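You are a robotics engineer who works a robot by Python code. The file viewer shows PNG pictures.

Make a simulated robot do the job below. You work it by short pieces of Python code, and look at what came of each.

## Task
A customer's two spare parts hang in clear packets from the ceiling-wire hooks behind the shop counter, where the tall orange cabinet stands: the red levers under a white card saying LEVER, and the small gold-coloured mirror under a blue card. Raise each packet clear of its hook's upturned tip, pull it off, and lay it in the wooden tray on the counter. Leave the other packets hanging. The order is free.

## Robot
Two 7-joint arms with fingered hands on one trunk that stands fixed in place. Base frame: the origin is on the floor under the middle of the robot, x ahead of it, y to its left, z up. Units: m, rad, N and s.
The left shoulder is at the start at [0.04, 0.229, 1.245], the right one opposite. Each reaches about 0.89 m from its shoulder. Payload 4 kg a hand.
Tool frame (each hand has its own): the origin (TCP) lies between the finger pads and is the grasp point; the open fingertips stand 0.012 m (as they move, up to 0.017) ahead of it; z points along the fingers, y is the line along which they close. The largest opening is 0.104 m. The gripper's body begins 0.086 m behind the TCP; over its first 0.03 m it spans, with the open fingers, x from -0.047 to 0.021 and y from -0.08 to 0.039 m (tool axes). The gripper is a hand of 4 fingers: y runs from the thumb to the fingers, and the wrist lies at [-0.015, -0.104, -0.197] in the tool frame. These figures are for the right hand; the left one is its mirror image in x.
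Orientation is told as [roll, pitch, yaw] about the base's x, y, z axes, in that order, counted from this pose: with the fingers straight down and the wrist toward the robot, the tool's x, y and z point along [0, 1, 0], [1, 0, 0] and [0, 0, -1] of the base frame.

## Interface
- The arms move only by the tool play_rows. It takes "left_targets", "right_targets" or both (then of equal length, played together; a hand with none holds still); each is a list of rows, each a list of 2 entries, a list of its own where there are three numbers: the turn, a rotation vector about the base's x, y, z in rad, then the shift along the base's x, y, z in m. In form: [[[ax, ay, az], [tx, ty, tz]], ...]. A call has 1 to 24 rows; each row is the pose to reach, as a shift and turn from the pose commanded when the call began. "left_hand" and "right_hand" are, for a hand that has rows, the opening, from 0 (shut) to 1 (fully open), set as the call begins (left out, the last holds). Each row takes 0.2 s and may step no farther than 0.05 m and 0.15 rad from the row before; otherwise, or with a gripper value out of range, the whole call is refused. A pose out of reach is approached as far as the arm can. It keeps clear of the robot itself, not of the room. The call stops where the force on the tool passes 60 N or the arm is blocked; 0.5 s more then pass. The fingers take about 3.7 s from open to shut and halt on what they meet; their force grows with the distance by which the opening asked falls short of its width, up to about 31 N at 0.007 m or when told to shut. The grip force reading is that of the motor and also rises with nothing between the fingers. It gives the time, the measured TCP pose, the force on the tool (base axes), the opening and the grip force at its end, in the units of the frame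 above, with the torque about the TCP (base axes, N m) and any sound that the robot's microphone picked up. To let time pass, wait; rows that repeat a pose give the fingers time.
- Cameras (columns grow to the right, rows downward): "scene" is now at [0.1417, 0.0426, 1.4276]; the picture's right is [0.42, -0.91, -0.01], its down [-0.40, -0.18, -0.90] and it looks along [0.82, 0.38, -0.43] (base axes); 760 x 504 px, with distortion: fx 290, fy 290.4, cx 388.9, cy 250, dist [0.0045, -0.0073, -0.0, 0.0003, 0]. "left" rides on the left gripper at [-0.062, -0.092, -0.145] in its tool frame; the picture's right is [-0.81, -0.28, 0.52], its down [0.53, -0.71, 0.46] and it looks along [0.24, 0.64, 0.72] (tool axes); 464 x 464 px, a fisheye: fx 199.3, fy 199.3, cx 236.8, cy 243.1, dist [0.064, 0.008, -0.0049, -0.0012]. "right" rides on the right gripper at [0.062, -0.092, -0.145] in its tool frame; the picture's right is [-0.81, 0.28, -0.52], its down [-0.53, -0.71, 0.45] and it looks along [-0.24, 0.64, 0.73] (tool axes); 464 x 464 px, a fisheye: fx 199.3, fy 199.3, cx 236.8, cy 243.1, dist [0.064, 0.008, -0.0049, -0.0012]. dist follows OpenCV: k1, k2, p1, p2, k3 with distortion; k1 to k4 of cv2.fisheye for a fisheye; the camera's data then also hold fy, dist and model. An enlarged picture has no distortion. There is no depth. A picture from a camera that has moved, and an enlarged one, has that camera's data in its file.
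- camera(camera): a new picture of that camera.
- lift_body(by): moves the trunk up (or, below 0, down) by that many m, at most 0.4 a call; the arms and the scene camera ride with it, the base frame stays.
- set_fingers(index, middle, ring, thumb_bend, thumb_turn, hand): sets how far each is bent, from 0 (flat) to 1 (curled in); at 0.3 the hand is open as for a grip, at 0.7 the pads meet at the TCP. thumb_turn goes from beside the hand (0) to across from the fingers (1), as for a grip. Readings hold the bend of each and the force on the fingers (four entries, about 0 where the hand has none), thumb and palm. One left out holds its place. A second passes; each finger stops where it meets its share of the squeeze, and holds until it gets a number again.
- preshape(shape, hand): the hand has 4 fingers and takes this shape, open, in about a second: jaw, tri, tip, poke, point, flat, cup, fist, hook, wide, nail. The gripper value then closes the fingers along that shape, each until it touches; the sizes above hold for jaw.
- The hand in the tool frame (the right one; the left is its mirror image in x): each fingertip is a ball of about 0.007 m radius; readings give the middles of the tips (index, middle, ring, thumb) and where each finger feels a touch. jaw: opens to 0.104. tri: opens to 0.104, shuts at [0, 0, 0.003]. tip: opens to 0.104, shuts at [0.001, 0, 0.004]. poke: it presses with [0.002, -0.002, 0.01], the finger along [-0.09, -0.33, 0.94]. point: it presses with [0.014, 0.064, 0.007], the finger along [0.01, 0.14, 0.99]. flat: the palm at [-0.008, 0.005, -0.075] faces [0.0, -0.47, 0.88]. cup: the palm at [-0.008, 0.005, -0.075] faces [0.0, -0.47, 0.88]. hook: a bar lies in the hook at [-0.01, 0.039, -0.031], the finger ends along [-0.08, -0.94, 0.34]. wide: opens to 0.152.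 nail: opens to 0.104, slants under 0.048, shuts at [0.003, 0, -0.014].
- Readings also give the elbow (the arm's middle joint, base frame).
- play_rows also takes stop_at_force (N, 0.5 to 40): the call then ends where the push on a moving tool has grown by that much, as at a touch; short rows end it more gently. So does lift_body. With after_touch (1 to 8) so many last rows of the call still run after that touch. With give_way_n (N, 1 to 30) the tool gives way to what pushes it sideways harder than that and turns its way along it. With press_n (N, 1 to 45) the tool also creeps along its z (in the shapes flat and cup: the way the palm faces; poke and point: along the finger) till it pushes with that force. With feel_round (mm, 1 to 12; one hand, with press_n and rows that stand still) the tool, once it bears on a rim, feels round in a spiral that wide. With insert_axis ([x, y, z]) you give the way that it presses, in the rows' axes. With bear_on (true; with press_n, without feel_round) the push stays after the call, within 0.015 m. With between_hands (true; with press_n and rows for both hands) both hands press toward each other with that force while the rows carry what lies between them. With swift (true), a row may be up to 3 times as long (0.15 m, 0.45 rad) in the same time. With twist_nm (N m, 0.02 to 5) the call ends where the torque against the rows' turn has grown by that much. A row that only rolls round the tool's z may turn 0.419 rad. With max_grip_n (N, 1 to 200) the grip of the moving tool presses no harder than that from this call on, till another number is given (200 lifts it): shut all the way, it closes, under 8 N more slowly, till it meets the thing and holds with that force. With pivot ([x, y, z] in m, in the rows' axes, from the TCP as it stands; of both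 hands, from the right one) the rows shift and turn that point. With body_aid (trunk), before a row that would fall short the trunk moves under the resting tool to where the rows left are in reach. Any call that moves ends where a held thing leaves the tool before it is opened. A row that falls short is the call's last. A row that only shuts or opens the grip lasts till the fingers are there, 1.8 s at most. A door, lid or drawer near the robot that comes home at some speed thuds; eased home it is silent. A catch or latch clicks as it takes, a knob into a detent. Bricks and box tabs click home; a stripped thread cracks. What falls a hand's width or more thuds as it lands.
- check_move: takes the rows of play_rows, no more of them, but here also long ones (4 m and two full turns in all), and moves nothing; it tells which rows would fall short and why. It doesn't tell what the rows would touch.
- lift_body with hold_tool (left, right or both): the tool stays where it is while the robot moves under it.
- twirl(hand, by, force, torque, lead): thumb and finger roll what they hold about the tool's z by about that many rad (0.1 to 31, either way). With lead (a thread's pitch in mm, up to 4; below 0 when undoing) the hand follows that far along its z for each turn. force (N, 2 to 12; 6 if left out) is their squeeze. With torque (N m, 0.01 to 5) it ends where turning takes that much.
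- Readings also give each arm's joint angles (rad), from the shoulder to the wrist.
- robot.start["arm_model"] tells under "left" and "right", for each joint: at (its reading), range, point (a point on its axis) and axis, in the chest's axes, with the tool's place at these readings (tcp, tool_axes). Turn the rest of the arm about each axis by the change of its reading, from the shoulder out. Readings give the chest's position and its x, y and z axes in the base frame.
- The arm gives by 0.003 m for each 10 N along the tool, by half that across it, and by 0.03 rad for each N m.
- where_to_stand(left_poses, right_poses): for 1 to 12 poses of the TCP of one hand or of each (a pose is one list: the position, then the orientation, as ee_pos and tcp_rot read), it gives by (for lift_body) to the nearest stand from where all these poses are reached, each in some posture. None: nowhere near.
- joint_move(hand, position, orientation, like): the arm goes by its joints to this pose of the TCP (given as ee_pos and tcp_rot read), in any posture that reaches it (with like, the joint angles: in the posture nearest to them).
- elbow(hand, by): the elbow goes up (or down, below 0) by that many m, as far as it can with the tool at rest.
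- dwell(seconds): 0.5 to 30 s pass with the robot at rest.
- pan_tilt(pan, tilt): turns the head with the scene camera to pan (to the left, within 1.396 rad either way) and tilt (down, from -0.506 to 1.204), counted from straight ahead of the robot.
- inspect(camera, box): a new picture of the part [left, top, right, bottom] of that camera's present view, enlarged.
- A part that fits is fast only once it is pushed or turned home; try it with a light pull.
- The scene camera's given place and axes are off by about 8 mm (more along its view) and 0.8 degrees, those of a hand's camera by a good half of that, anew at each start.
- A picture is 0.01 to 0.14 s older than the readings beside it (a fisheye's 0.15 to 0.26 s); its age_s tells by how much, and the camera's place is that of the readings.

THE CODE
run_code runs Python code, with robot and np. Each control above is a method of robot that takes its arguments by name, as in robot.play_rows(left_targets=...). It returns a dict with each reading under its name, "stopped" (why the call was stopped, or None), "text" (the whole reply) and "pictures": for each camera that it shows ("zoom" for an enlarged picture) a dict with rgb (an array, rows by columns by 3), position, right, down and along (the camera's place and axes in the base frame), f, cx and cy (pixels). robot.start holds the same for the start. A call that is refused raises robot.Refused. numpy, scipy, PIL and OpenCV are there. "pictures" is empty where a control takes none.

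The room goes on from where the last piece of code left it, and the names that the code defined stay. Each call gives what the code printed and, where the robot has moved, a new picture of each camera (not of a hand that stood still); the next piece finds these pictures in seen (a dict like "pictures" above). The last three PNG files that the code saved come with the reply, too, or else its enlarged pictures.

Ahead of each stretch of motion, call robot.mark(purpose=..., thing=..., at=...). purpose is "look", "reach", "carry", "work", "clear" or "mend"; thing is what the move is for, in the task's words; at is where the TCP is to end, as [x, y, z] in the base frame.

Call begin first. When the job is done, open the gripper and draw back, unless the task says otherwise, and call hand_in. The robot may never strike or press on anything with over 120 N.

Request:
begin()

```text
The code runs in /workdir/runs/start0.
time: 0.0
left_ee_pos: [0.5192, 0.23, 1.4652]
left_tcp_rot: [0.001, 0.0, 0.004]
left_contact_force: [0.1, -0.1, -0.1]
left_torque: [0.02, 0.01, 0.04]
left_opening: 0.1035
left_gripper_force: 0.0
left_shape: jaw
left_bend: [0.3, 0.3, 0.3, 0.3, 0.97]
left_finger forces: [0.0, 0.0, 0.0, 0.0, 0.1, 0.1]
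left_fingertips: [[-0.0063, 0.058, 0.0027], [0.0113, 0.0597, 0.0041], [0.0275, 0.0595, 0.0003], [0.0005, -0.0597, 0.002]]
left_joint angles: [2.142, 0.611, -1.051, 1.363, 1.388, -2.014, 0.693]
left_elbow: [0.2811, 0.4053, 1.4186]
right_ee_pos: [0.4538, 0.0075, 1.4654]
right_tcp_rot: [-0.001, -0.002, -0.002]
right_contact_force: [-0.8, -0.3, -0.1]
right_torque: [-0.01, 0.0, 0.01]
right_opening: 0.1037
right_gripper_force: 0.0
right_shape: jaw
right_bend: [0.3, 0.3, 0.3, 0.3, 0.97]
right_finger forces: [0.0, 0.0, 0.0, 0.0, 0.0, 0.1]
right_fingertips: [[0.0055, 0.0574, 0.0023], [-0.0112, 0.0584, 0.0037], [-0.0283, 0.0587, -0.0004], [-0.0001, -0.0587, 0.0018]]
right_joint angles: [2.276, 0.168, -1.143, 1.332, 1.506, -2.007, 1.159]
right_elbow: [0.2935, -0.2601, 1.4783]
trunk travel left (down, up): [-0.45, 0.057]
chest position: [0.017, 0.0005, 1.2437]
chest axes: [[0.9999, 0.0, -0.0136], [0.0, 1.0, 0.0], [0.0136, 0.0, 0.9999]]
head pan, tilt: [0.433, 0.436]
at 0 s; pictures: scene, right, left
```

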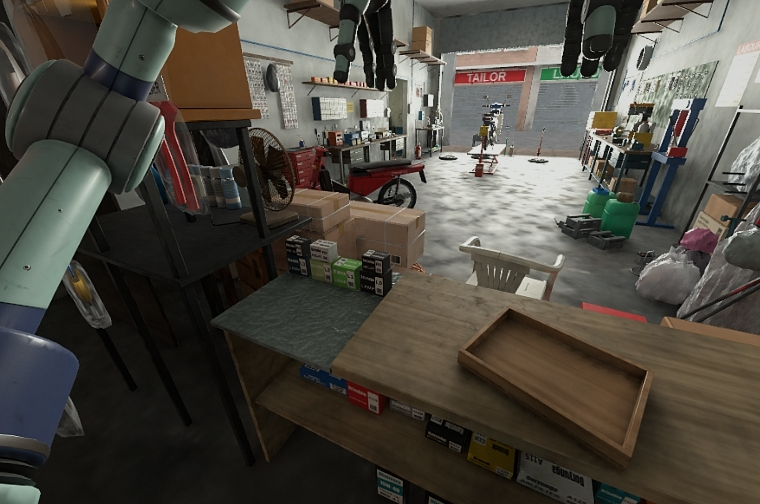

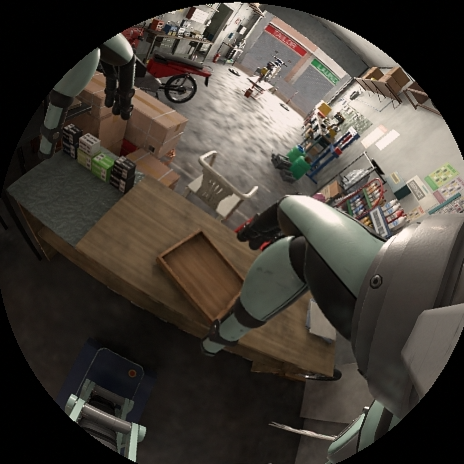

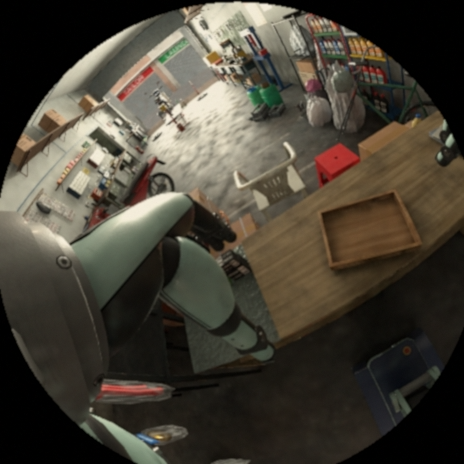

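```python
s=robot.start
for k,v in s.items():
    if k not in('pictures','text'): print(k,v)
for c,p in s['pictures'].items():
    print(c,{k:v for k,v in p.items() if k!='rgb'})
print([m for m in dir(robot) if not m.startswith('_')])
```

```text
stopped None
time 0.0
left_ee_pos [0.5192, 0.23, 1.4652]
left_tcp_rot [0.001, 0.0, 0.004]
left_contact_force [0.1, -0.1, -0.1]
left_torque [0.02, 0.01, 0.04]
left_opening 0.1035
left_gripper_force 0.0
left_shape jaw
left_bend [0.3, 0.3, 0.3, 0.3, 0.97]
left_finger forces [0.0, 0.0, 0.0, 0.0, 0.1, 0.1]
left_fingertips [[-0.0063, 0.058, 0.0027], [0.0113, 0.0597, 0.0041], [0.0275, 0.0595, 0.0003], [0.0005, -0.0597, 0.002]]
left_joint angles [2.142, 0.611, -1.051, 1.363, 1.388, -2.014, 0.693]
left_elbow [0.2811, 0.4053, 1.4186]
right_ee_pos [0.4538, 0.0075, 1.4654]
right_tcp_rot [-0.001, -0.002, -0.002]
right_contact_force [-0.8, -0.3, -0.1]
right_torque [-0.01, 0.0, 0.01]
right_opening 0.1037
right_gripper_force 0.0
right_shape jaw
right_bend [0.3, 0.3, 0.3, 0.3, 0.97]
right_finger forces [0.0, 0.0, 0.0, 0.0, 0.0, 0.1]
right_fingertips [[0.0055, 0.0574, 0.0023], [-0.0112, 0.0584, 0.0037], [-0.0283, 0.0587, -0.0004], [-0.0001, -0.0587, 0.0018]]
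right_joint angles [2.276, 0.168, -1.143, 1.332, 1.506, -2.007, 1.159]
right_elbow [0.2935, -0.2601, 1.4783]
trunk travel left (down, up) [-0.45, 0.057]
chest position [0.017, 0.0005, 1.2437]
chest axes [[0.9999, 0.0, -0.0136], [0.0, 1.0, 0.0], [0.0136, 0.0, 0.9999]]
head pan, tilt [0.433, 0.436]
arm_model {'left': {'at': [2.14204, 0.61174, -1.05051, 1.36345, 1.38684, -2.01411, 0.6922], 'range': [[-1.15192, 2.96706], [-0.40143, 2.56563], [-2.56563, 2.56563], [0.03491, 2.51327], [-2.86234, 2.86234], [-2.00713, 2.00713], [-3.00197, 3.00197]], 'point': [[0.0231, 0.1579, 0.0007], [0.0231, 0.2289, 0.0007], [0.0936, 0.2882, 0.0474], [0.2625, 0.4051, 0.1774], [0.3101, 0.3684, 0.2641], [0.3698, 0.2446, 0.4288], [0.4041, 0.2448, 0.3858]], 'axis': [[0.0, -1.0, 0.0], [-0.5521, 0.0, 0.8338], [-0.6826, -0.5742, -0.452], [0.7171, -0.407, -0.5658], [-0.2785, 0.5769, -0.7679], [-0.497, -0.7707, -0.3988], [-0.623, -0.003, 0.7822]], 'slides': [False, False, False, False, False, False, False], 'tcp': [0.4795, 0.2303, 0.2344], 'tool_axes': [[-0.0029, 1.0, 0.0015], [0.9996, 0.0029, 0.0268], [0.0268, 0.0016, -0.9996]]}, 'right': {'at': [2.27539, 0.16755, -1.14232, 1.33204, 1.50657, -2.00643, 1.15942], 'range': [[-1.15192, 2.96706], [-0.40143, 2.56563], [-2.56563, 2.56563], [0.03491, 2.51327], [-2.86234, 2.86234], [-2.00713, 2.00713], [-3.00197, 3.00197]], 'point': [[0.0231, -0.1579, 0.0007], [0.0231, -0.2289, 0.0007], [0.0998, -0.2462, 0.0677], [0.274, -0.2591, 0.2368], [0.2992, -0.1865, 0.3089], [0.3037, -0.008, 0.4279], [0.338, -0.0081, 0.3849]], 'axis': [[0.0, -1.0, 0.0], [0.658, 0.0, -0.753], [0.7424, -0.1668, 0.6488], [-0.6507, -0.4096, 0.6393], [0.021, 0.832, 0.5544], [0.7157, -0.3997, 0.5727], [0.624, -0.0023, -0.7814]], 'slides': [False, False, False, False, False, False, False], 'tcp':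 [0.4137, 0.0065, 0.2336], 'tool_axes': [[0.0013, 1.0, -0.0019], [0.9996, -0.0012, 0.0281], [0.0281, -0.0019, -0.9996]]}}
scene {'position': array([0.1417, 0.0426, 1.4276]), 'right': array([ 0.419 , -0.908 , -0.0057]), 'down': array([-0.3958, -0.177 , -0.9011]), 'along': array([ 0.8172,  0.3798, -0.4335]), 'f': 290.0, 'cx': 388.9, 'cy': 250.0, 'fy': 290.4, 'dist': array([ 0.0045, -0.0073, -0.    ,  0.0003,  0.    ]), 'model': 'radial', 'age_s': 0.041}
right {'position': array([0.3619, 0.0696, 1.6114]), 'right': array([ 0.2749, -0.8096,  0.5186]), 'down': array([-0.7131, -0.5335, -0.4548]), 'along': array([ 0.6449, -0.2448, -0.724 ]), 'f': 199.3, 'cx': 236.8, 'cy': 243.1, 'fy': 199.3, 'dist': array([ 0.064 ,  0.008 , -0.0049, -0.0012]), 'model': 'fisheye', 'age_s': 0.215}
left {'position': array([0.4295, 0.168 , 1.6095]), 'right': array([-0.2729, -0.8104, -0.5185]), 'down': array([-0.7143,  0.5317, -0.4551]), 'along': array([ 0.6444,  0.2461, -0.724 ]), 'f': 199.3, 'cx': 236.8, 'cy': 243.1, 'fy': 199.3, 'dist': array([ 0.064 ,  0.008 , -0.0049, -0.0012]), 'model': 'fisheye', 'age_s': 0.217}
['Refused', 'start']
at 0 s; pictures: none, as the robot has not moved
```

```python
from PIL import Image
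import cv2, pickle
P0=dict(robot.start['pictures'])
robot.mark(purpose="look", thing="the hanging packets", at=[0.5192,0.23,1.4652])
r=robot.pan_tilt(pan=1.35, tilt=0.25)
print(r['text'])
```

```text
time: 1.6
left_ee_pos: [0.5199, 0.2314, 1.4648]
left_tcp_rot: [0.003, 0.002, 0.004]
left_contact_force: [0.1, -0.2, -0.1]
left_torque: [-0.02, 0.02, 0.0]
left_opening: 0.1035
left_gripper_force: 0.0
left_shape: jaw
left_bend: [0.3, 0.3, 0.3, 0.3, 0.97]
left_finger forces: [0.0, 0.0, 0.0, 0.0, 0.0, 0.0]
left_fingertips: [[-0.0063, 0.058, 0.0027], [0.0113, 0.0597, 0.0041], [0.0275, 0.0595, 0.0003], [0.0005, -0.0597, 0.002]]
left_joint angles: [2.142, 0.613, -1.051, 1.365, 1.386, -2.014, 0.693]
left_elbow: [0.2811, 0.4053, 1.4186]
right_ee_pos: [0.4537, 0.005, 1.4666]
right_tcp_rot: [-0.003, 0.0, -0.002]
right_contact_force: [-0.6, -0.5, 0.2]
right_torque: [0.01, 0.03, 0.0]
right_opening: 0.1037
right_gripper_force: 0.0
right_shape: jaw
right_bend: [0.3, 0.3, 0.3, 0.3, 0.97]
right_finger forces: [0.0, 0.0, 0.0, 0.0, 0.1, 0.0]
right_fingertips: [[0.0055, 0.0574, 0.0023], [-0.0112, 0.0584, 0.0037], [-0.0283, 0.0587, -0.0004], [-0.0001, -0.0587, 0.0018]]
right_joint angles: [2.274, 0.169, -1.143, 1.333, 1.506, -2.007, 1.159]
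right_elbow: [0.294, -0.2603, 1.4749]
trunk travel left (down, up): [-0.45, 0.057]
chest position: [0.017, 0.0005, 1.2437]
chest axes: [[0.9999, 0.0, -0.0135], [0.0, 1.0, 0.0], [0.0135, 0.0, 0.9999]]
head pan, tilt: [1.349, 0.248]
at 2 s; pictures: scene
```

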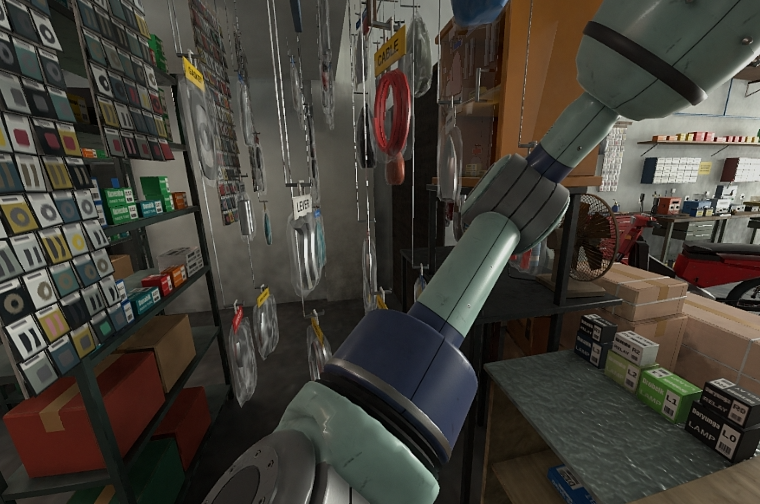

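```python
P1=dict(seen)
def info(p): return {k:(np.round(v,4).tolist() if isinstance(v,np.ndarray) else v) for k,v in p.items() if k!='rgb'}
print(info(P1['scene']))
z1=robot.inspect(camera='scene',box=[200,130,420,420])['pictures']['zoom']
z2=robot.inspect(camera='scene',box=[340,0,620,330])['pictures']['zoom']
z3=robot.inspect(camera='left',box=[70,340,270,464])['pictures']['zoom']
print(info(z1),z1['rgb'].shape)
```

```text
{'position': [0.0724, 0.101, 1.4479], 'right': [0.9754, -0.22, -0.0132], 'down': [-0.0672, -0.2397, -0.9685], 'along': [0.2099, 0.9456, -0.2486], 'f': 290.0, 'cx': 388.9, 'cy': 250.0, 'fy': 290.4, 'dist': [0.0045, -0.0073, -0.0, 0.0003, 0.0], 'model': 'radial', 'age_s': 0.049}
{'position': [0.0724, 0.101, 1.4479], 'right': [0.9754, -0.22, -0.0132], 'down': [-0.0672, -0.2397, -0.9685], 'along': [0.2099, 0.9456, -0.2486], 'f': 504.9, 'cx': 517.5, 'cy': 208.5, 'age_s': 0.049} (505, 760, 3)
at 2 s; pictures: 004_zoom.png, 005_zoom.png, 006_zoom.png
```

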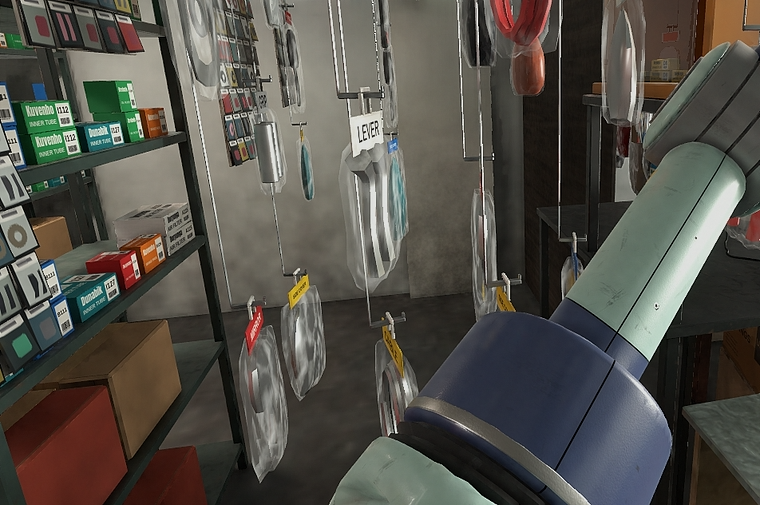

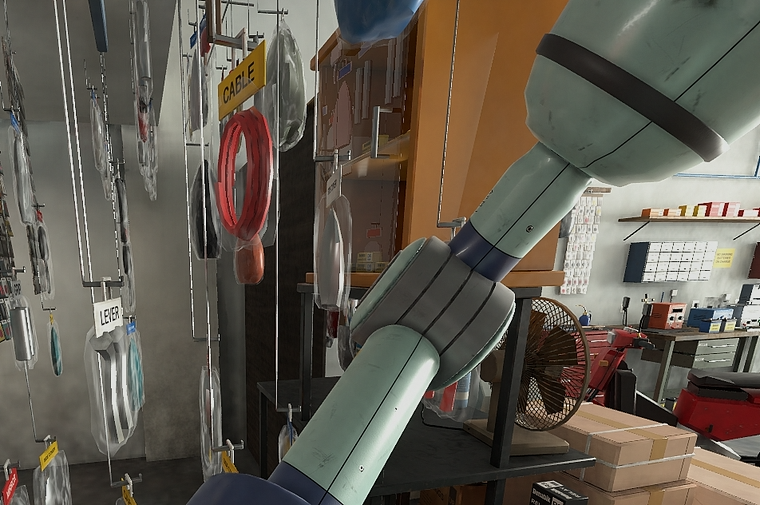

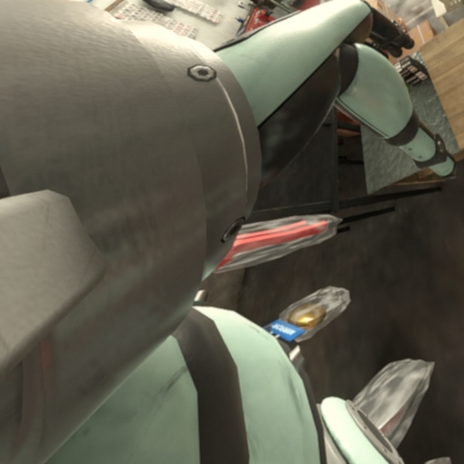

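```python
from scipy.spatial.transform import Rotation as Rot
def ray(p,u,v):
    K=np.array([[p['f'],0,p['cx']],[0,p.get('fy',p['f']),p['cy']],[0,0,1.]])
    pt=np.array([[[u,v]]],float)
    m=p.get('model')
    if m=='fisheye':
        x=(u-p['cx'])/p['f']; y=(v-p['cy'])/p['f']; td=np.hypot(x,y); k=p['dist']; t=td
        for i in range(30):
            t=t-(t*(1+k[0]*t**2+k[1]*t**4+k[2]*t**6+k[3]*t**8)-td)/(1+3*k[0]*t**2+5*k[1]*t**4+7*k[2]*t**6+9*k[3]*t**8)
        c=np.array([np.sin(t)*x/max(td,1e-9),np.sin(t)*y/max(td,1e-9),np.cos(t)])
    elif m=='radial':
        x,y=cv2.undistortPoints(pt,K,np.array(p['dist']))[0,0]; c=np.array([x,y,1])
    else:
        c=np.array([(u-p['cx'])/p['f'],(v-p['cy'])/p['f'],1])
    d=c[0]*np.array(p['right'])+c[1]*np.array(p['down'])+c[2]*np.array(p['along'])
    return np.array(p['position'],float),d/np.linalg.norm(d)
def proj(p,X):
    d=np.array(X,float)-p['position']; c=np.array([d@p['right'],d@p['down'],d@p['along']]); m=p.get('model')
    if m=='fisheye':
        r=np.hypot(c[0],c[1]); t=np.arctan2(r,c[2]); k=p['dist']; td=t*(1+k[0]*t**2+k[1]*t**4+k[2]*t**6+k[3]*t**8)
        return np.array([p['cx']+p['f']*td*c[0]/r,p['cy']+p['f']*td*c[1]/r])
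    x,y=c[0]/c[2],c[1]/c[2]
    if m=='radial':
        k1,k2,p1,p2,k3=p['dist']; r2=x*x+y*y; g=1+k1*r2+k2*r2*r2+k3*r2**3
        x,y=x*g+2*p1*x*y+p2*(r2+2*x*x),y*g+p1*(r2+2*y*y)+2*p2*x*y
    return np.array([p['cx']+p['f']*x,p['cy']+p.get('fy',p['f'])*y])
def tri(*obs):
    A=np.zeros((3,3));b=np.zeros(3);rs=[ray(*o) for o in obs]
    for o,d in rs:
        M=np.eye(3)-np.outer(d,d);A+=M;b+=M@o
    X=np.linalg.solve(A,b)
    return np.round(X,4),[round(float(np.linalg.norm(np.cross(X-o,d))),4) for o,d in rs]
def onz(p,u,v,z):
    o,d=ray(p,u,v); return o+d*(z-o[2])/d[2]
def crop(p,box,s,name):
    im=Image.fromarray(p['rgb']).crop(box); im=im.resize((int(im.width*s),int(im.height*s)),Image.BICUBIC); im.save(name)
print('lever bottom',tri((P0['scene'],197,210),(z3,328,227),(P1['scene'],523,268)))
print('mirror centre',tri((P0['scene'],84,290),(z3,308,317)))
print('mirror bottom',tri((P0['scene'],103,326),(z3,346,295)))
for a in [((509,308),(202,231),(318,211)),((652,372),(245,283),(398,192)),((459,350),(158,256),(331,266))]:
    print('tray',tri((P0['scene'],*a[0]),(P0['right'],*a[1]),(P0['left'],*a[2])))
crop(P0['scene'],(20,70,260,450),3,'a.png')
z4=robot.inspect(camera='scene',box=[390,240,470,320])['pictures']['zoom']
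z5=robot.inspect(camera='scene',box=[490,110,570,190])['pictures']['zoom']
Image.fromarray(z4['rgb']).save('b.png');Image.fromarray(z5['rgb']).save('c.png')
```

```text
lever bottom (array([0.4701, 0.5985, 1.2571]), [0.0015, 0.0039, 0.0033])
mirror centre (array([0.3371, 0.8592, 1.0885]), [0.0044, 0.0044])
mirror bottom (array([0.3353, 0.8321, 0.9989]), [0.0033, 0.0033])
tray (array([0.9757, 0.0073, 0.8656]), [0.0068, 0.007, 0.0075])
tray (array([ 0.8121, -0.2903,  0.9036]), [0.0068, 0.0164, 0.0135])
tray (array([0.722 , 0.1086, 0.8808]), [0.0086, 0.0039, 0.009])
at 2 s; pictures: a.png, b.png, c.png
```

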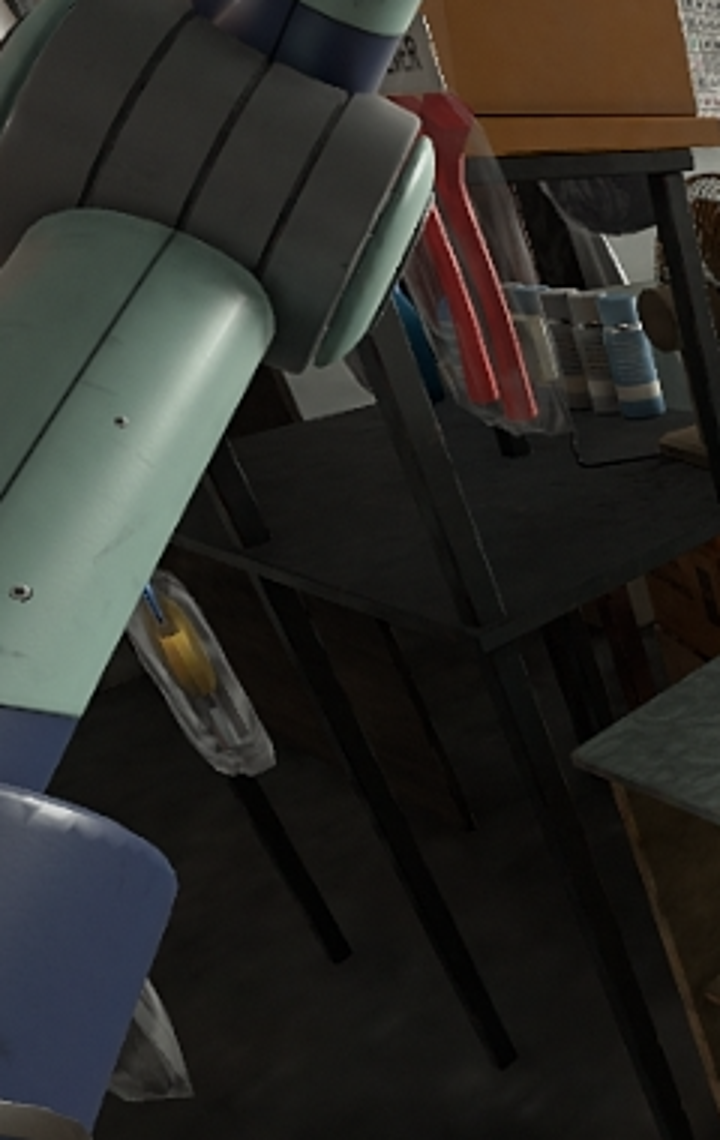

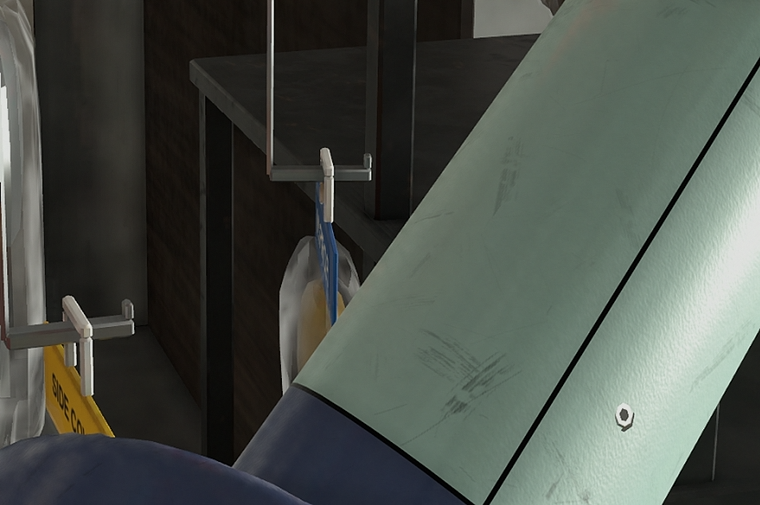

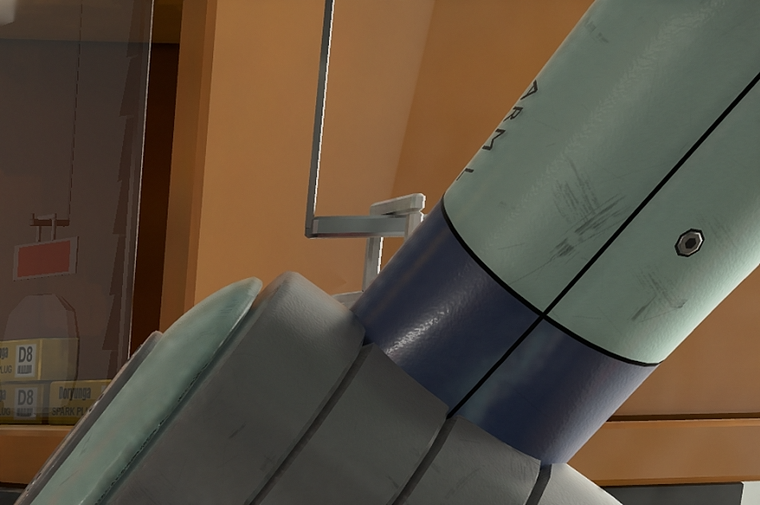

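```python
tl=robot.inspect(camera='left',box=[305,170,435,290])['pictures']['zoom']
tr=robot.inspect(camera='right',box=[145,215,265,335])['pictures']['zoom']
crop(tl,(0,0,464,464),2,'a.png');crop(tr,(0,0,464,464),2,'b.png');crop(P0['scene'],(440,290,680,490),4,'c.png')
```

```text
at 2 s; pictures: a.png, b.png, c.png
```

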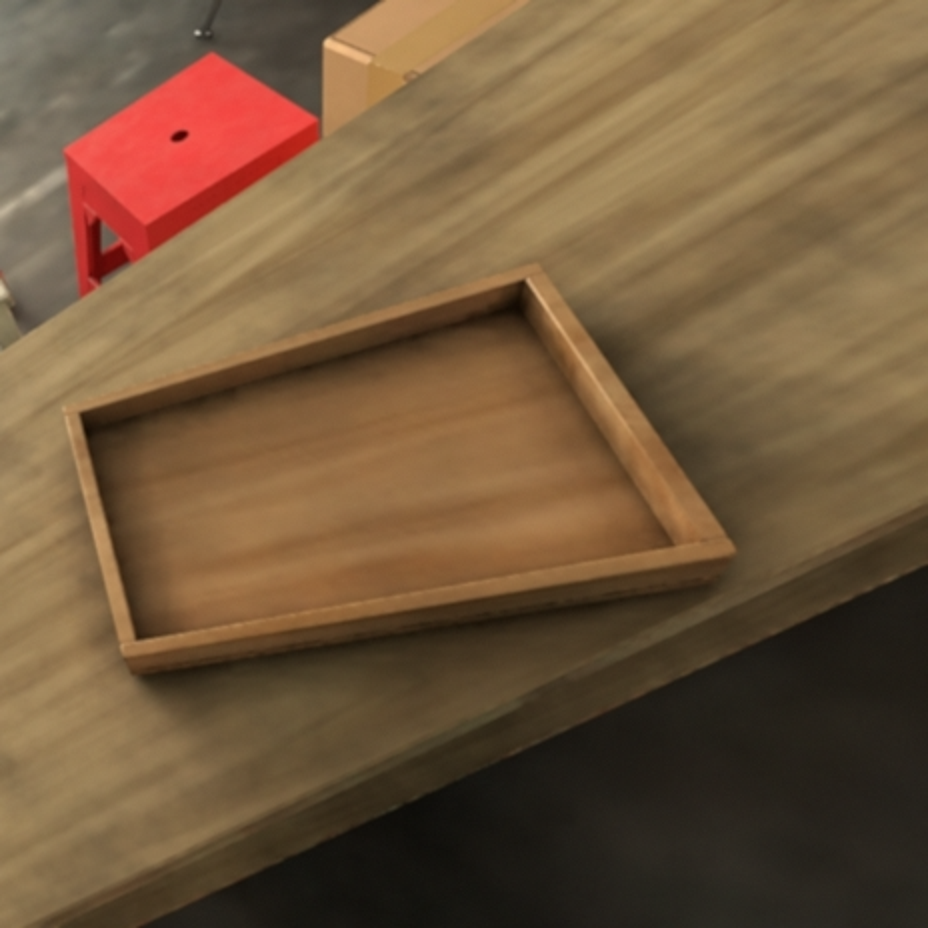

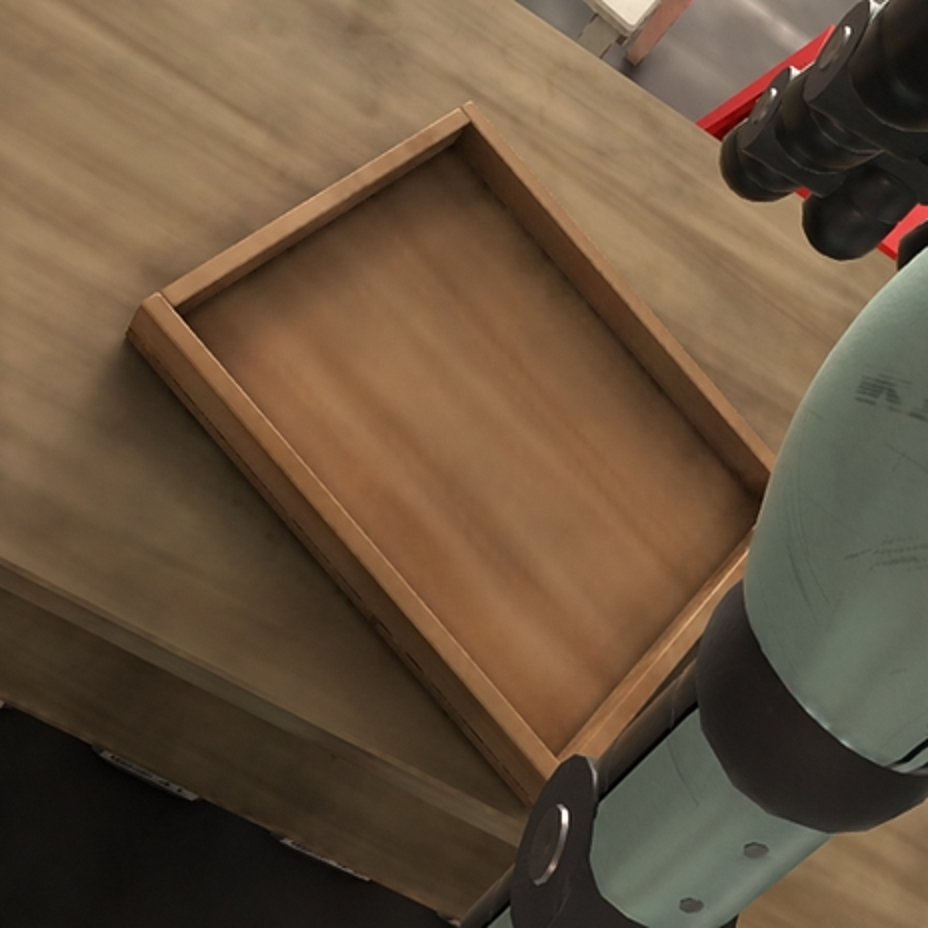

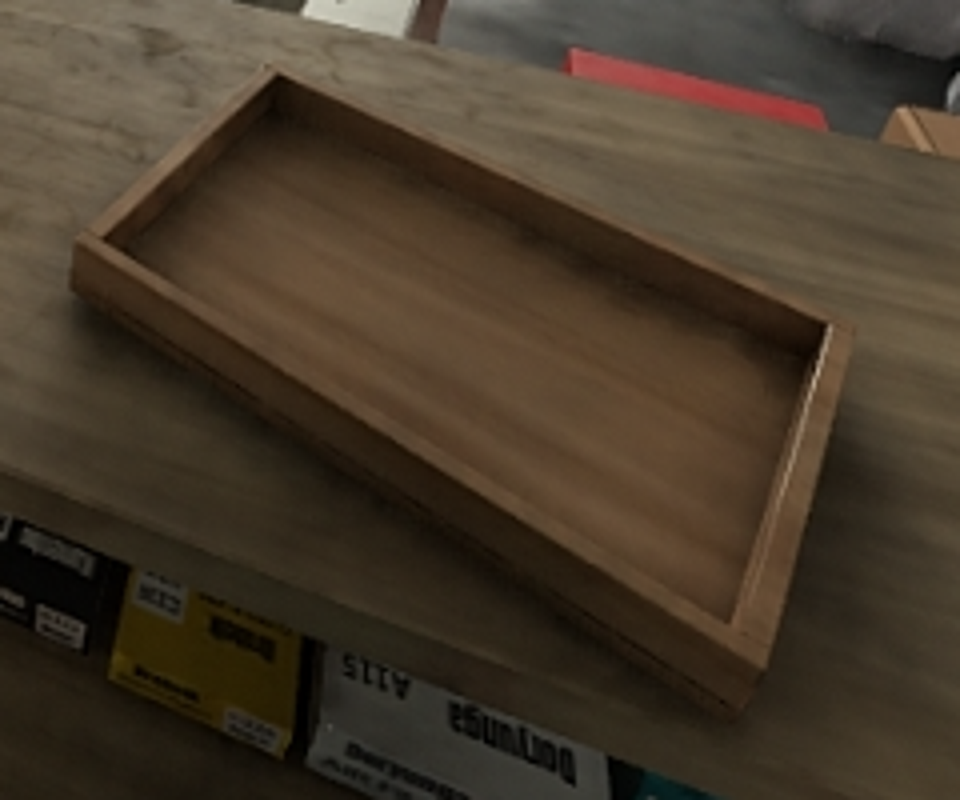

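```python
S0=P0['scene']
def s0(u,v): return (S0,440+u/4-0.375,290+v/4-0.375)
def h(p,u,v): return (p,u/2-.25,v/2-.25)
obs={'FL':[s0(278,75),h(tl,80,413),h(tr,469,122)],
'NL':[s0(102,239),h(tl,136,640),h(tr,174,307)],
'NR':[s0(731,622),h(tl,701,541),h(tr,561,762)],
'FR':[s0(831,325),h(tl,526,279)]}
for k,o in obs.items():
    print(k,tri(*o), [tri(o[i],o[j])[0] for i in range(len(o)) for j in range(i)])
for z in (0.86,0.9,0.94):
    print(z)
    for k,o in obs.items(): print(k,[np.round(onz(*a,z)[:2],3) for a in o])
print('table corner',tri((S0,181,280),(P1['scene'],476,322)))
print('table corner2',tri((S0,312,218),(P1['scene'],621,301)))
print('glass corner',tri((S0,210,322),(P1['scene'],484,365),(P0['right'],6,189)))
print('cab base corner',tri((S0,260,110),(P1['scene'],602,177)))
```

```text
FL (array([0.9504, 0.008 , 0.8831]), [0.0069, 0.0054, 0.0015]) [array([0.9497, 0.0089, 0.8837]), array([0.9532, 0.0102, 0.8789]), array([0.9407, 0.0069, 0.8976])]
NL (array([0.7282, 0.0953, 0.8811]), [0.0075, 0.0063, 0.0017]) [array([0.7264, 0.0958, 0.8825]), array([0.7332, 0.0988, 0.8731]), array([0.7169, 0.0929, 0.9091])]
NR (array([ 0.607 , -0.2098,  0.8852]), [0.0067, 0.0087, 0.0021]) [array([ 0.6075, -0.2113,  0.8844]), array([ 0.6099, -0.2085,  0.8771]), array([ 0.5942, -0.1916,  0.9327])]
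FR (array([ 0.8355, -0.3028,  0.8802]), [0.0053, 0.0053]) [array([ 0.8355, -0.3028,  0.8802])]
0.86
FL [array([0.98 , 0.013]), array([ 0.97 , -0.003]), array([0.969, 0.005])]
NL [array([0.747, 0.104]), array([0.738, 0.087]), array([0.74 , 0.095])]
NR [array([ 0.624, -0.214]), array([ 0.615, -0.233]), array([ 0.616, -0.217])]
FR [array([ 0.857, -0.309]), array([ 0.849, -0.322])]
0.9
FL [array([0.921, 0.015]), array([0.941, 0.006]), array([0.937, 0.008])]
NL [array([0.704, 0.1  ]), array([0.722, 0.091]), array([0.72 , 0.094])]
NR [array([ 0.59 , -0.196]), array([ 0.605, -0.212]), array([ 0.602, -0.202])]
FR [array([ 0.807, -0.284]), array([ 0.826, -0.296])]
0.94
FL [array([0.862, 0.017]), array([0.912, 0.016]), array([0.904, 0.011])]
NL [array([0.661, 0.096]), array([0.705, 0.096]), array([0.7  , 0.092])]
NR [array([ 0.556, -0.178]), array([ 0.596, -0.19 ]), array([ 0.588, -0.187])]
FR [array([ 0.756, -0.26 ]), array([ 0.804, -0.27 ])]
table corner (array([0.5125, 0.8386, 1.011 ]), [0.0066, 0.0066])
table corner2 (array([1.1288, 0.886 , 0.987 ]), [0.0023, 0.0023])
glass corner (array([0.5989, 0.9215, 0.7819]), [0.0056, 0.0037, 0.0022])
cab base corner (array([0.8924, 0.8357, 1.4328]), [0.0022, 0.0022])
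at 2 s; pictures: none, as the robot has not moved
```

```python
AM=robot.start['arm_model']['left']
R0=np.array([[0,1,0],[1,0,0],[0,0,-1.]]).T
def Rt(rpy): return Rot.from_euler('xyz',rpy).as_matrix()@R0
def rpy(R): return Rot.from_matrix(R@R0.T).as_euler('xyz')
def fk(q,chest,cax=None):
    if cax is None: cax=np.array(last['chest axes']).T
    R=np.eye(3);t=np.zeros(3);pts=[]
    for i in range(7):
        p=np.array(AM['point'][i]);a=np.array(AM['axis'][i]);a=a/np.linalg.norm(a)
        pts.append(R@p+t)
        Ri=Rot.from_rotvec(a*(q[i]-AM['at'][i])).as_matrix()
        t=R@(p-Ri@p)+t;R=R@Ri
    tcp=R@np.array(AM['tcp'])+t;Ro=R@np.array(AM['tool_axes']).T
    return cax@tcp+chest,cax@Ro,[cax@p+chest for p in pts]
last=r
ch=np.array(r['chest position'])
a,b,c=fk(r['left_joint angles'],ch);print(a,b,c[3],c[5])
print('side cover bottom',tri((S0,82,434),(z3,432,362)))
print('counter edge',onz(S0,331,363,.85),onz(S0,680,503,.85))
print(robot.check_move(left_targets=[[[1.57,0,0],[-0.05,0.2,-0.2]]]))
zs=robot.inspect(camera='left',box=[120,400,280,464])['pictures']['zoom']
zc=robot.inspect(camera='scene',box=[350,0,440,60])['pictures']['zoom']
zd=robot.inspect(camera='scene',box=[270,170,340,230])['pictures']['zoom']
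```

```text
[0.49962716 0.23128371 1.4714657 ] [[-0.00449643  0.99984374  0.01418081]
 [ 0.99999324  0.00450899  0.00207512]
 [ 0.00198872  0.01418545 -0.9998489 ]] [0.28169921 0.40596822 1.4174001 ] [0.39236707 0.24532193 1.66723919]
side cover bottom (array([0.1963, 0.6149, 0.961 ]), [0.0023, 0.0023])
counter edge [0.56936386 0.40577106 0.85      ] [ 0.55922324 -0.28529311  0.85      ]
{'stopped': None, 'text': 'every row is in reach\nleft fingertips at the last pose, as now bent (base frame): [[0.525, 0.433, 1.259], [0.526, 0.434, 1.276], [0.527, 0.43, 1.293], [0.408, 0.433, 1.265]]', 'every row is in reach': '', 'left fingertips at the last pose, as now bent (base frame)': [[0.525, 0.433, 1.259], [0.526, 0.434, 1.276], [0.527, 0.43, 1.293], [0.408, 0.433, 1.265]], 'pictures': {}}
at 2 s; pictures: scene, 012_zoom.png, 013_zoom.png, 014_zoom.png
```

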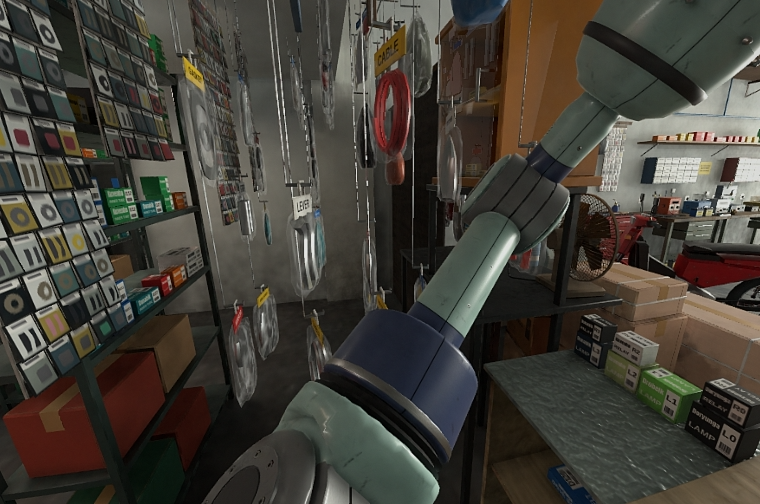

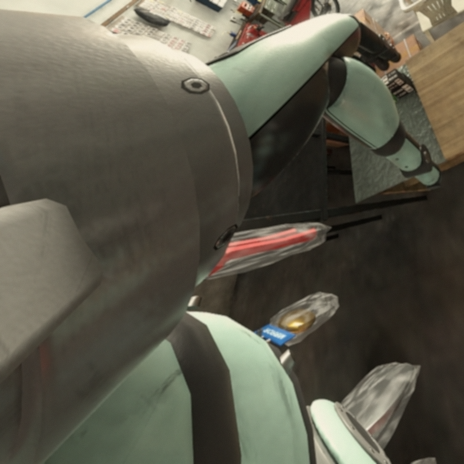

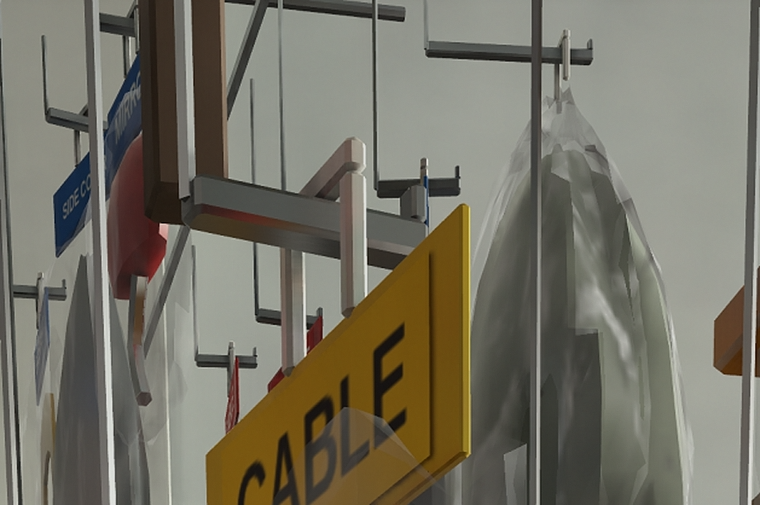

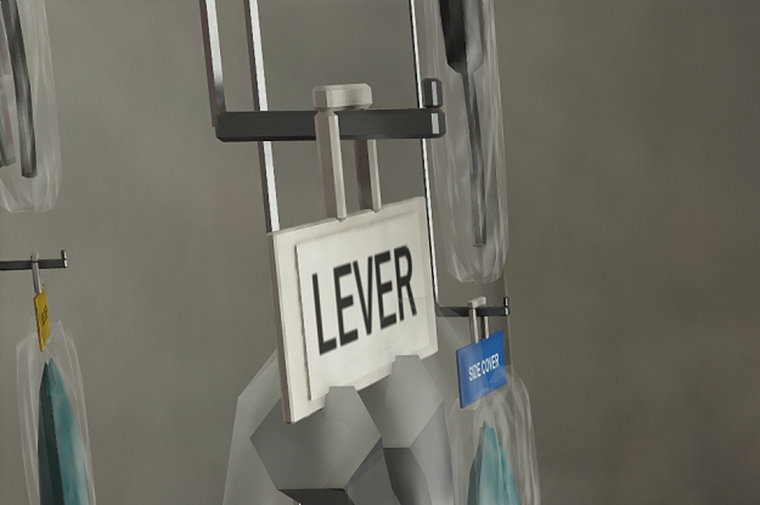

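```python
from PIL import ImageDraw
def overlay(p,pts,name,box=None,s=1,lines=()):
    im=Image.fromarray(p['rgb'])
    if box is None: box=(0,0,im.width,im.height)
    im=im.crop(box); im=im.resize((int(im.width*s),int(im.height*s)),Image.BICUBIC); d=ImageDraw.Draw(im)
    f=lambda X:(proj(p,X)+.5-box[:2])*s-.5
    for X in pts:
        u,v=f(X); d.ellipse([u-3,v-3,u+3,v+3],outline=(255,0,255))
    for A,B in lines:
        d.line([tuple(f(np.array(A)*(1-t)+np.array(B)*t)) for t in np.linspace(0,1,10)],fill=(0,255,255))
    im.save(name)
def tips(r,h='left'):
    R=Rt(r[h+'_tcp_rot']);return [np.array(r[h+'_ee_pos'])+R@np.array(t) for t in r[h+'_fingertips']]
T=tips(robot.start)+tips(robot.start,'right')
overlay(S0,T,'a.png',(310,0,650,110),3)
overlay(P0['left'],T,'b.png',None,2)
overlay(P0['right'],T,'c.png',None,2)
```

```text
at 2 s; pictures: a.png, b.png, c.png
```

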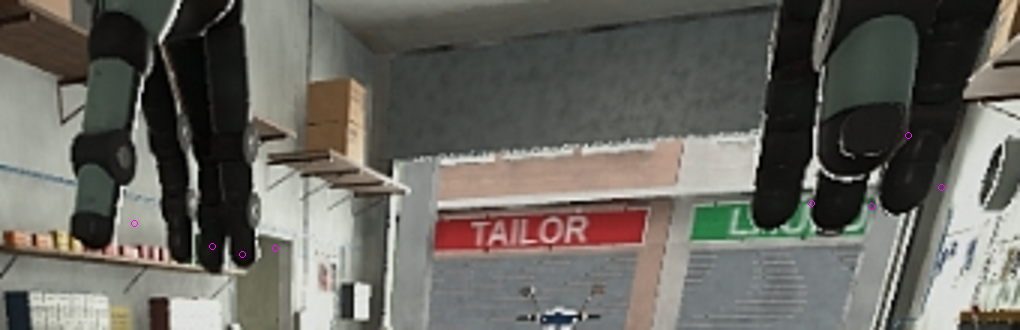

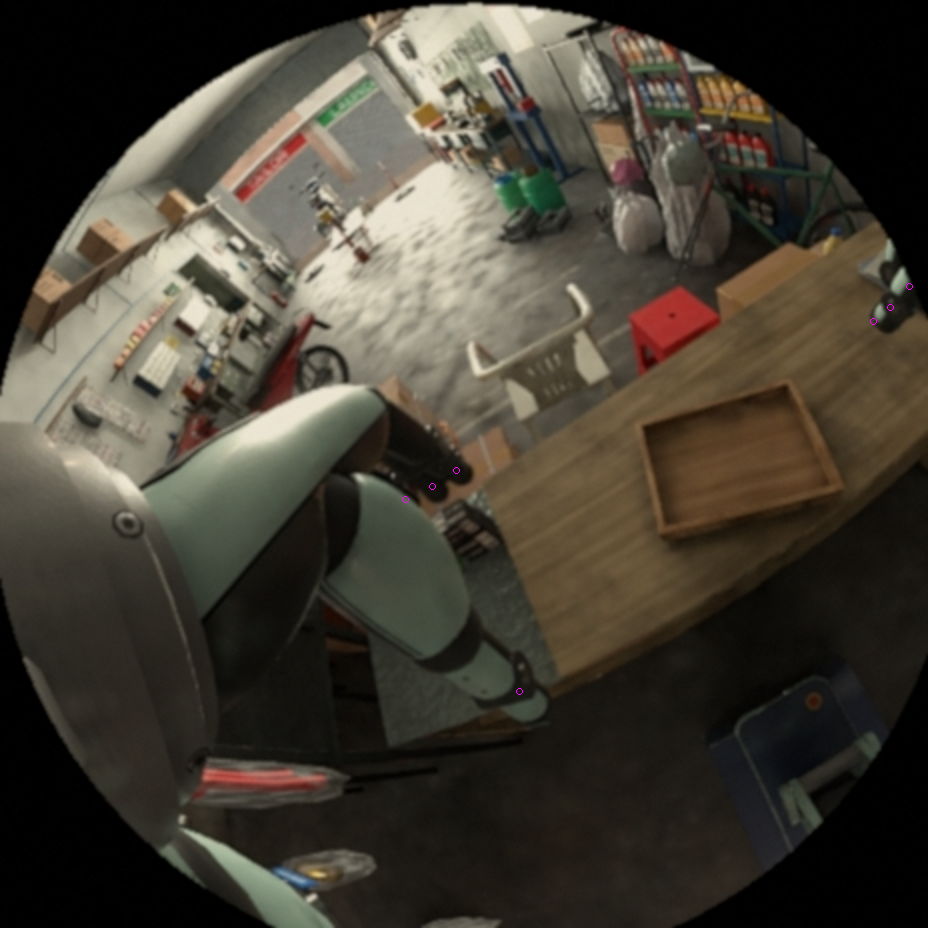

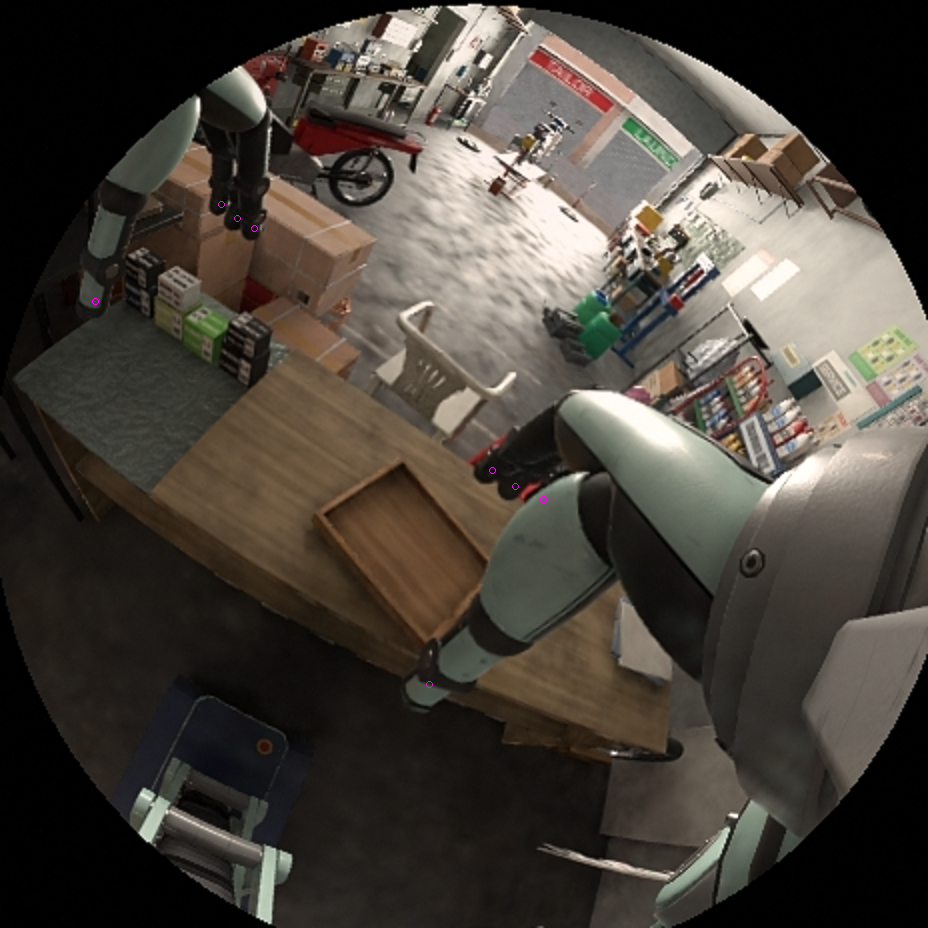

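```python
import copy
from scipy.optimize import least_squares
AM0=copy.deepcopy(robot.start['arm_model']['left']); AM=copy.deepcopy(AM0)
cax=np.array(robot.start['chest axes']).T
AM['tcp']=(cax.T@(np.array(robot.start['left_ee_pos'])-ch)).tolist()
AM['tool_axes']=(cax.T@Rt(robot.start['left_tcp_rot'])).T.tolist()
lo,hi=np.array(AM['range']).T
def ik(p,R,q0,chest=ch,w=0.003):
    def f(q):
        a,b,c=fk(q,chest)
        return np.r_[a-p,0.3*Rot.from_matrix(b@R.T).as_rotvec(),w*(q-q0)]
    s=least_squares(f,np.clip(q0,lo+1e-3,hi-1e-3),bounds=(lo,hi))
    return s.x,np.linalg.norm(s.fun[:6])
def allik(p,R,chest=ch,n=25):
    rng=np.random.default_rng(0);out=[]
    for i in range(n):
        q,e=ik(np.array(p),R,rng.uniform(lo,hi),chest,0.0005)
        if e<0.002: out.append((q,fk(q,chest)[2]))
    out.sort(key=lambda o:o[1][3][2])
    for q,c in out: print('  ',np.round(q,2),'elb',np.round(c[3],2),'wr',np.round(c[5],2))
def axes(y,z):
    z=np.array(z,float);z/=np.linalg.norm(z);y=np.array(y,float);y-=z*(y@z);y/=np.linalg.norm(y);return np.c_[np.cross(y,z),y,z]
Rz=lambda d:Rot.from_euler('z',d,degrees=True).as_matrix()
Ry=lambda d:Rot.from_euler('y',d,degrees=True).as_matrix()
Rx=lambda d:Rot.from_euler('x',d,degrees=True).as_matrix()
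RA=axes([-1,0,0],[0,1,0]);RB=axes([1,0,0],[0,1,0])
RP=Rz(-21.5)@Ry(-45)@R0
print('lever A');allik([.46,.6,1.35],RA,n=12)
print('lever B');allik([.46,.6,1.35],RB,n=12)
c2=ch-[0,0,.15]
print('mirror A');allik([.335,.84,1.08],RA,c2,n=12)
print('place');allik([.83,-.11,.91],RP,c2,n=12)
for x in (0,0.02,0.04,0.06):
    print(x,robot.where_to_stand(left_poses=[[.83+x,-.11,.91,*rpy(RP)]])['text'])
```

```text
lever A
   [ 1.16  0.15  0.31  1.2  -2.01 -1.69  2.37] elb [0.36 0.29 1.14] wr [0.59 0.4  1.33]
   [ 1.14  0.44 -0.14  1.2  -1.58 -2.01  2.29] elb [0.34 0.37 1.14] wr [0.59 0.4  1.33]
   [ 1.31 -0.1   0.76  1.2   0.69  1.45 -0.58] elb [0.38 0.22 1.18] wr [0.59 0.4  1.33]
   [ 1.96 -0.23  1.98  1.2   2.64 -1.37 -3.  ] elb [0.36 0.18 1.36] wr [0.59 0.4  1.33]
   [ 2.12 -0.13  2.29  1.2  -0.79  1.49  0.3 ] elb [0.34 0.21 1.41] wr [0.59 0.4  1.33]
lever B
   [ 0.91  0.21  0.44  2.18 -0.47 -1.42 -1.75] elb [0.32 0.31 1.06] wr [0.33 0.4  1.37]
   [ 1.09 -0.09  0.65  2.18 -0.55 -1.23 -2.09] elb [0.36 0.22 1.11] wr [0.33 0.4  1.37]
   [ 1.45 -0.4   1.03  2.18 -0.55 -0.97 -2.57] elb [0.37 0.12 1.22] wr [0.33 0.4  1.37]
   [ 2.86  1.47 -2.51  2.18 -2.86  1.6   2.92] elb [0.08 0.57 1.29] wr [0.33 0.4  1.37]
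   [-0.28  1.68  0.63  2.18 -2.86  1.6   2.92] elb [0.08 0.57 1.29] wr [0.33 0.4  1.37]
   [-0.07  1.73  0.39  2.18 -2.83  1.58  2.98] elb [0.07 0.57 1.31] wr [0.33 0.4  1.37]
   [ 0.12  2.08 -0.03  2.18 -2.69  1.44 -2.94] elb [0.05 0.53 1.42] wr [0.33 0.4  1.37]
   [ 0.04  2.52 -0.24  2.18  0.56 -1.2   0.63] elb [0.06 0.44 1.52] wr [0.33 0.4  1.37]
   [ 0.02  2.57 -0.26  2.18 -2.58  1.18 -2.47] elb [0.06 0.42 1.53] wr [0.33 0.4  1.37]
   [ 2.91  0.01  2.57  2.18 -2.67  0.83 -1.78] elb [0.15 0.25 1.57] wr [0.33 0.4  1.37]
mirror A
   [ 0.72  1.09 -0.25  1.15 -0.68 -1.94  2.82] elb [0.17 0.53 0.99] wr [0.46 0.64 1.06]
   [ 1.28  0.26  1.26  1.15  0.59  0.94 -0.27] elb [0.35 0.34 1.01] wr [0.46 0.64 1.06]
   [ 0.83  1.19 -0.54  1.15  2.68  2.01 -0.2 ] elb [0.16 0.54 1.02] wr [0.46 0.64 1.06]
   [1.49 0.22 1.56 1.15 0.08 0.86 0.  ] elb [0.37 0.33 1.07] wr [0.46 0.64 1.06]
   [ 1.64  0.23  1.76  1.15  2.86 -0.88 -2.93] elb [0.37 0.34 1.11] wr [0.46 0.64 1.06]
   [ 2.1   1.23 -2.46  1.15  0.46 -2.01 -2.84] elb [0.17 0.55 1.14] wr [0.46 0.64 1.06]
   [ 2.1   1.23 -2.46  1.15  0.46 -2.01 -2.84] elb [0.17 0.55 1.14] wr [0.46 0.64 1.06]
   [ 2.    0.41  2.3   1.15 -1.11  1.15  0.59] elb [0.33 0.39 1.2 ] wr [0.46 0.64 1.06]
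   [-0.86  2.35 -0.25  1.15 -1.86  1.63  0.63] elb [0.24 0.48 1.23] wr [0.46 0.64 1.06]
place
   [ 1.1  -0.14 -0.82  0.71 -0.2  -0.32  0.86] elb [0.35 0.16 0.96] wr [ 0.62 -0.01  0.96]
   [ 1.26 -0.06 -1.31  0.71 -0.22 -0.36  1.41] elb [0.37 0.18 1.  ] wr [ 0.62 -0.01  0.96]
0 by: None
0.02 by: None
0.04 by: None
0.06 by: None
at 2 s; pictures: scene
```

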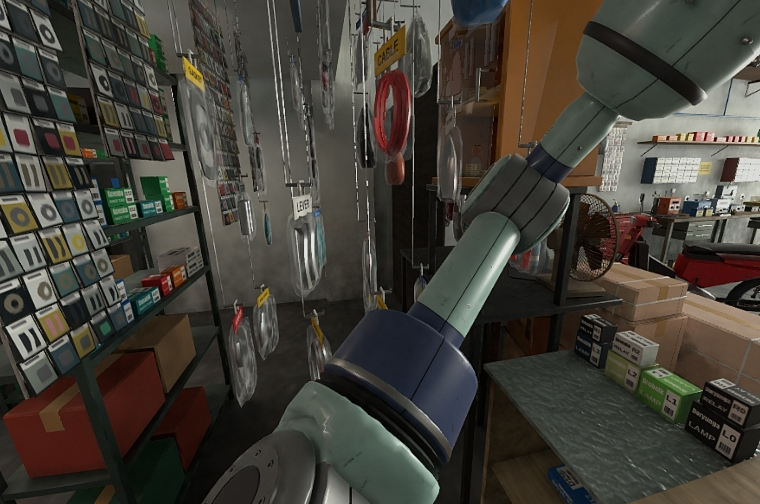

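```python
TC=np.array([0.776,-0.10]); ta=np.radians(-21.5)
eu=np.array([np.cos(ta),np.sin(ta)]); ev=np.array([-np.sin(ta),np.cos(ta)])
for th in (0,30,45,55):
    R=Rz(-21.5)@Ry(-th)@R0
    for v in (0,0.08):
        out=[]
        for u in (-0.09,-0.06,-0.03,0,0.015,0.03,0.045):
            p=TC+u*eu+v*ev
            out.append(robot.where_to_stand(left_poses=[[*p,.91,*rpy(R)]])['text'][4:])
        print(th,v,out)
print(robot.where_to_stand(left_poses=[[.335,.84,1.08,*rpy(RA)]])['text'])
print(robot.where_to_stand(left_poses=[[.46,.6,1.35,*rpy(RA)]])['text'])
print(robot.where_to_stand(left_poses=[[.46,.6,1.35,*rpy(RB)]])['text'])
```

```text
0 0 ['-0.1', 'None', 'None', 'None', 'None', 'None', 'None']
0 0.08 ['-0.1', 'None', 'None', 'None', 'None', 'None', 'None']
30 0 ['-0.2', '-0.2', '-0.2', '-0.2', 'None', 'None', 'None']
30 0.08 ['-0.2', '-0.2', '-0.2', '-0.2', 'None', 'None', 'None']
45 0 ['-0.1', '-0.2', '-0.2', '-0.2', '-0.2', '-0.2', 'None']
45 0.08 ['-0.1', '-0.2', '-0.2', '-0.2', '-0.2', '-0.2', 'None']
55 0 ['-0.1', '-0.2', '-0.3', '-0.3', '-0.3', '-0.3', '-0.3']
55 0.08 ['-0.2', '-0.3', '-0.3', '-0.3', '-0.3', '-0.3', 'None']
by: -0.1
by: 0.0
by: 0.0
at 2 s; pictures: scene
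```

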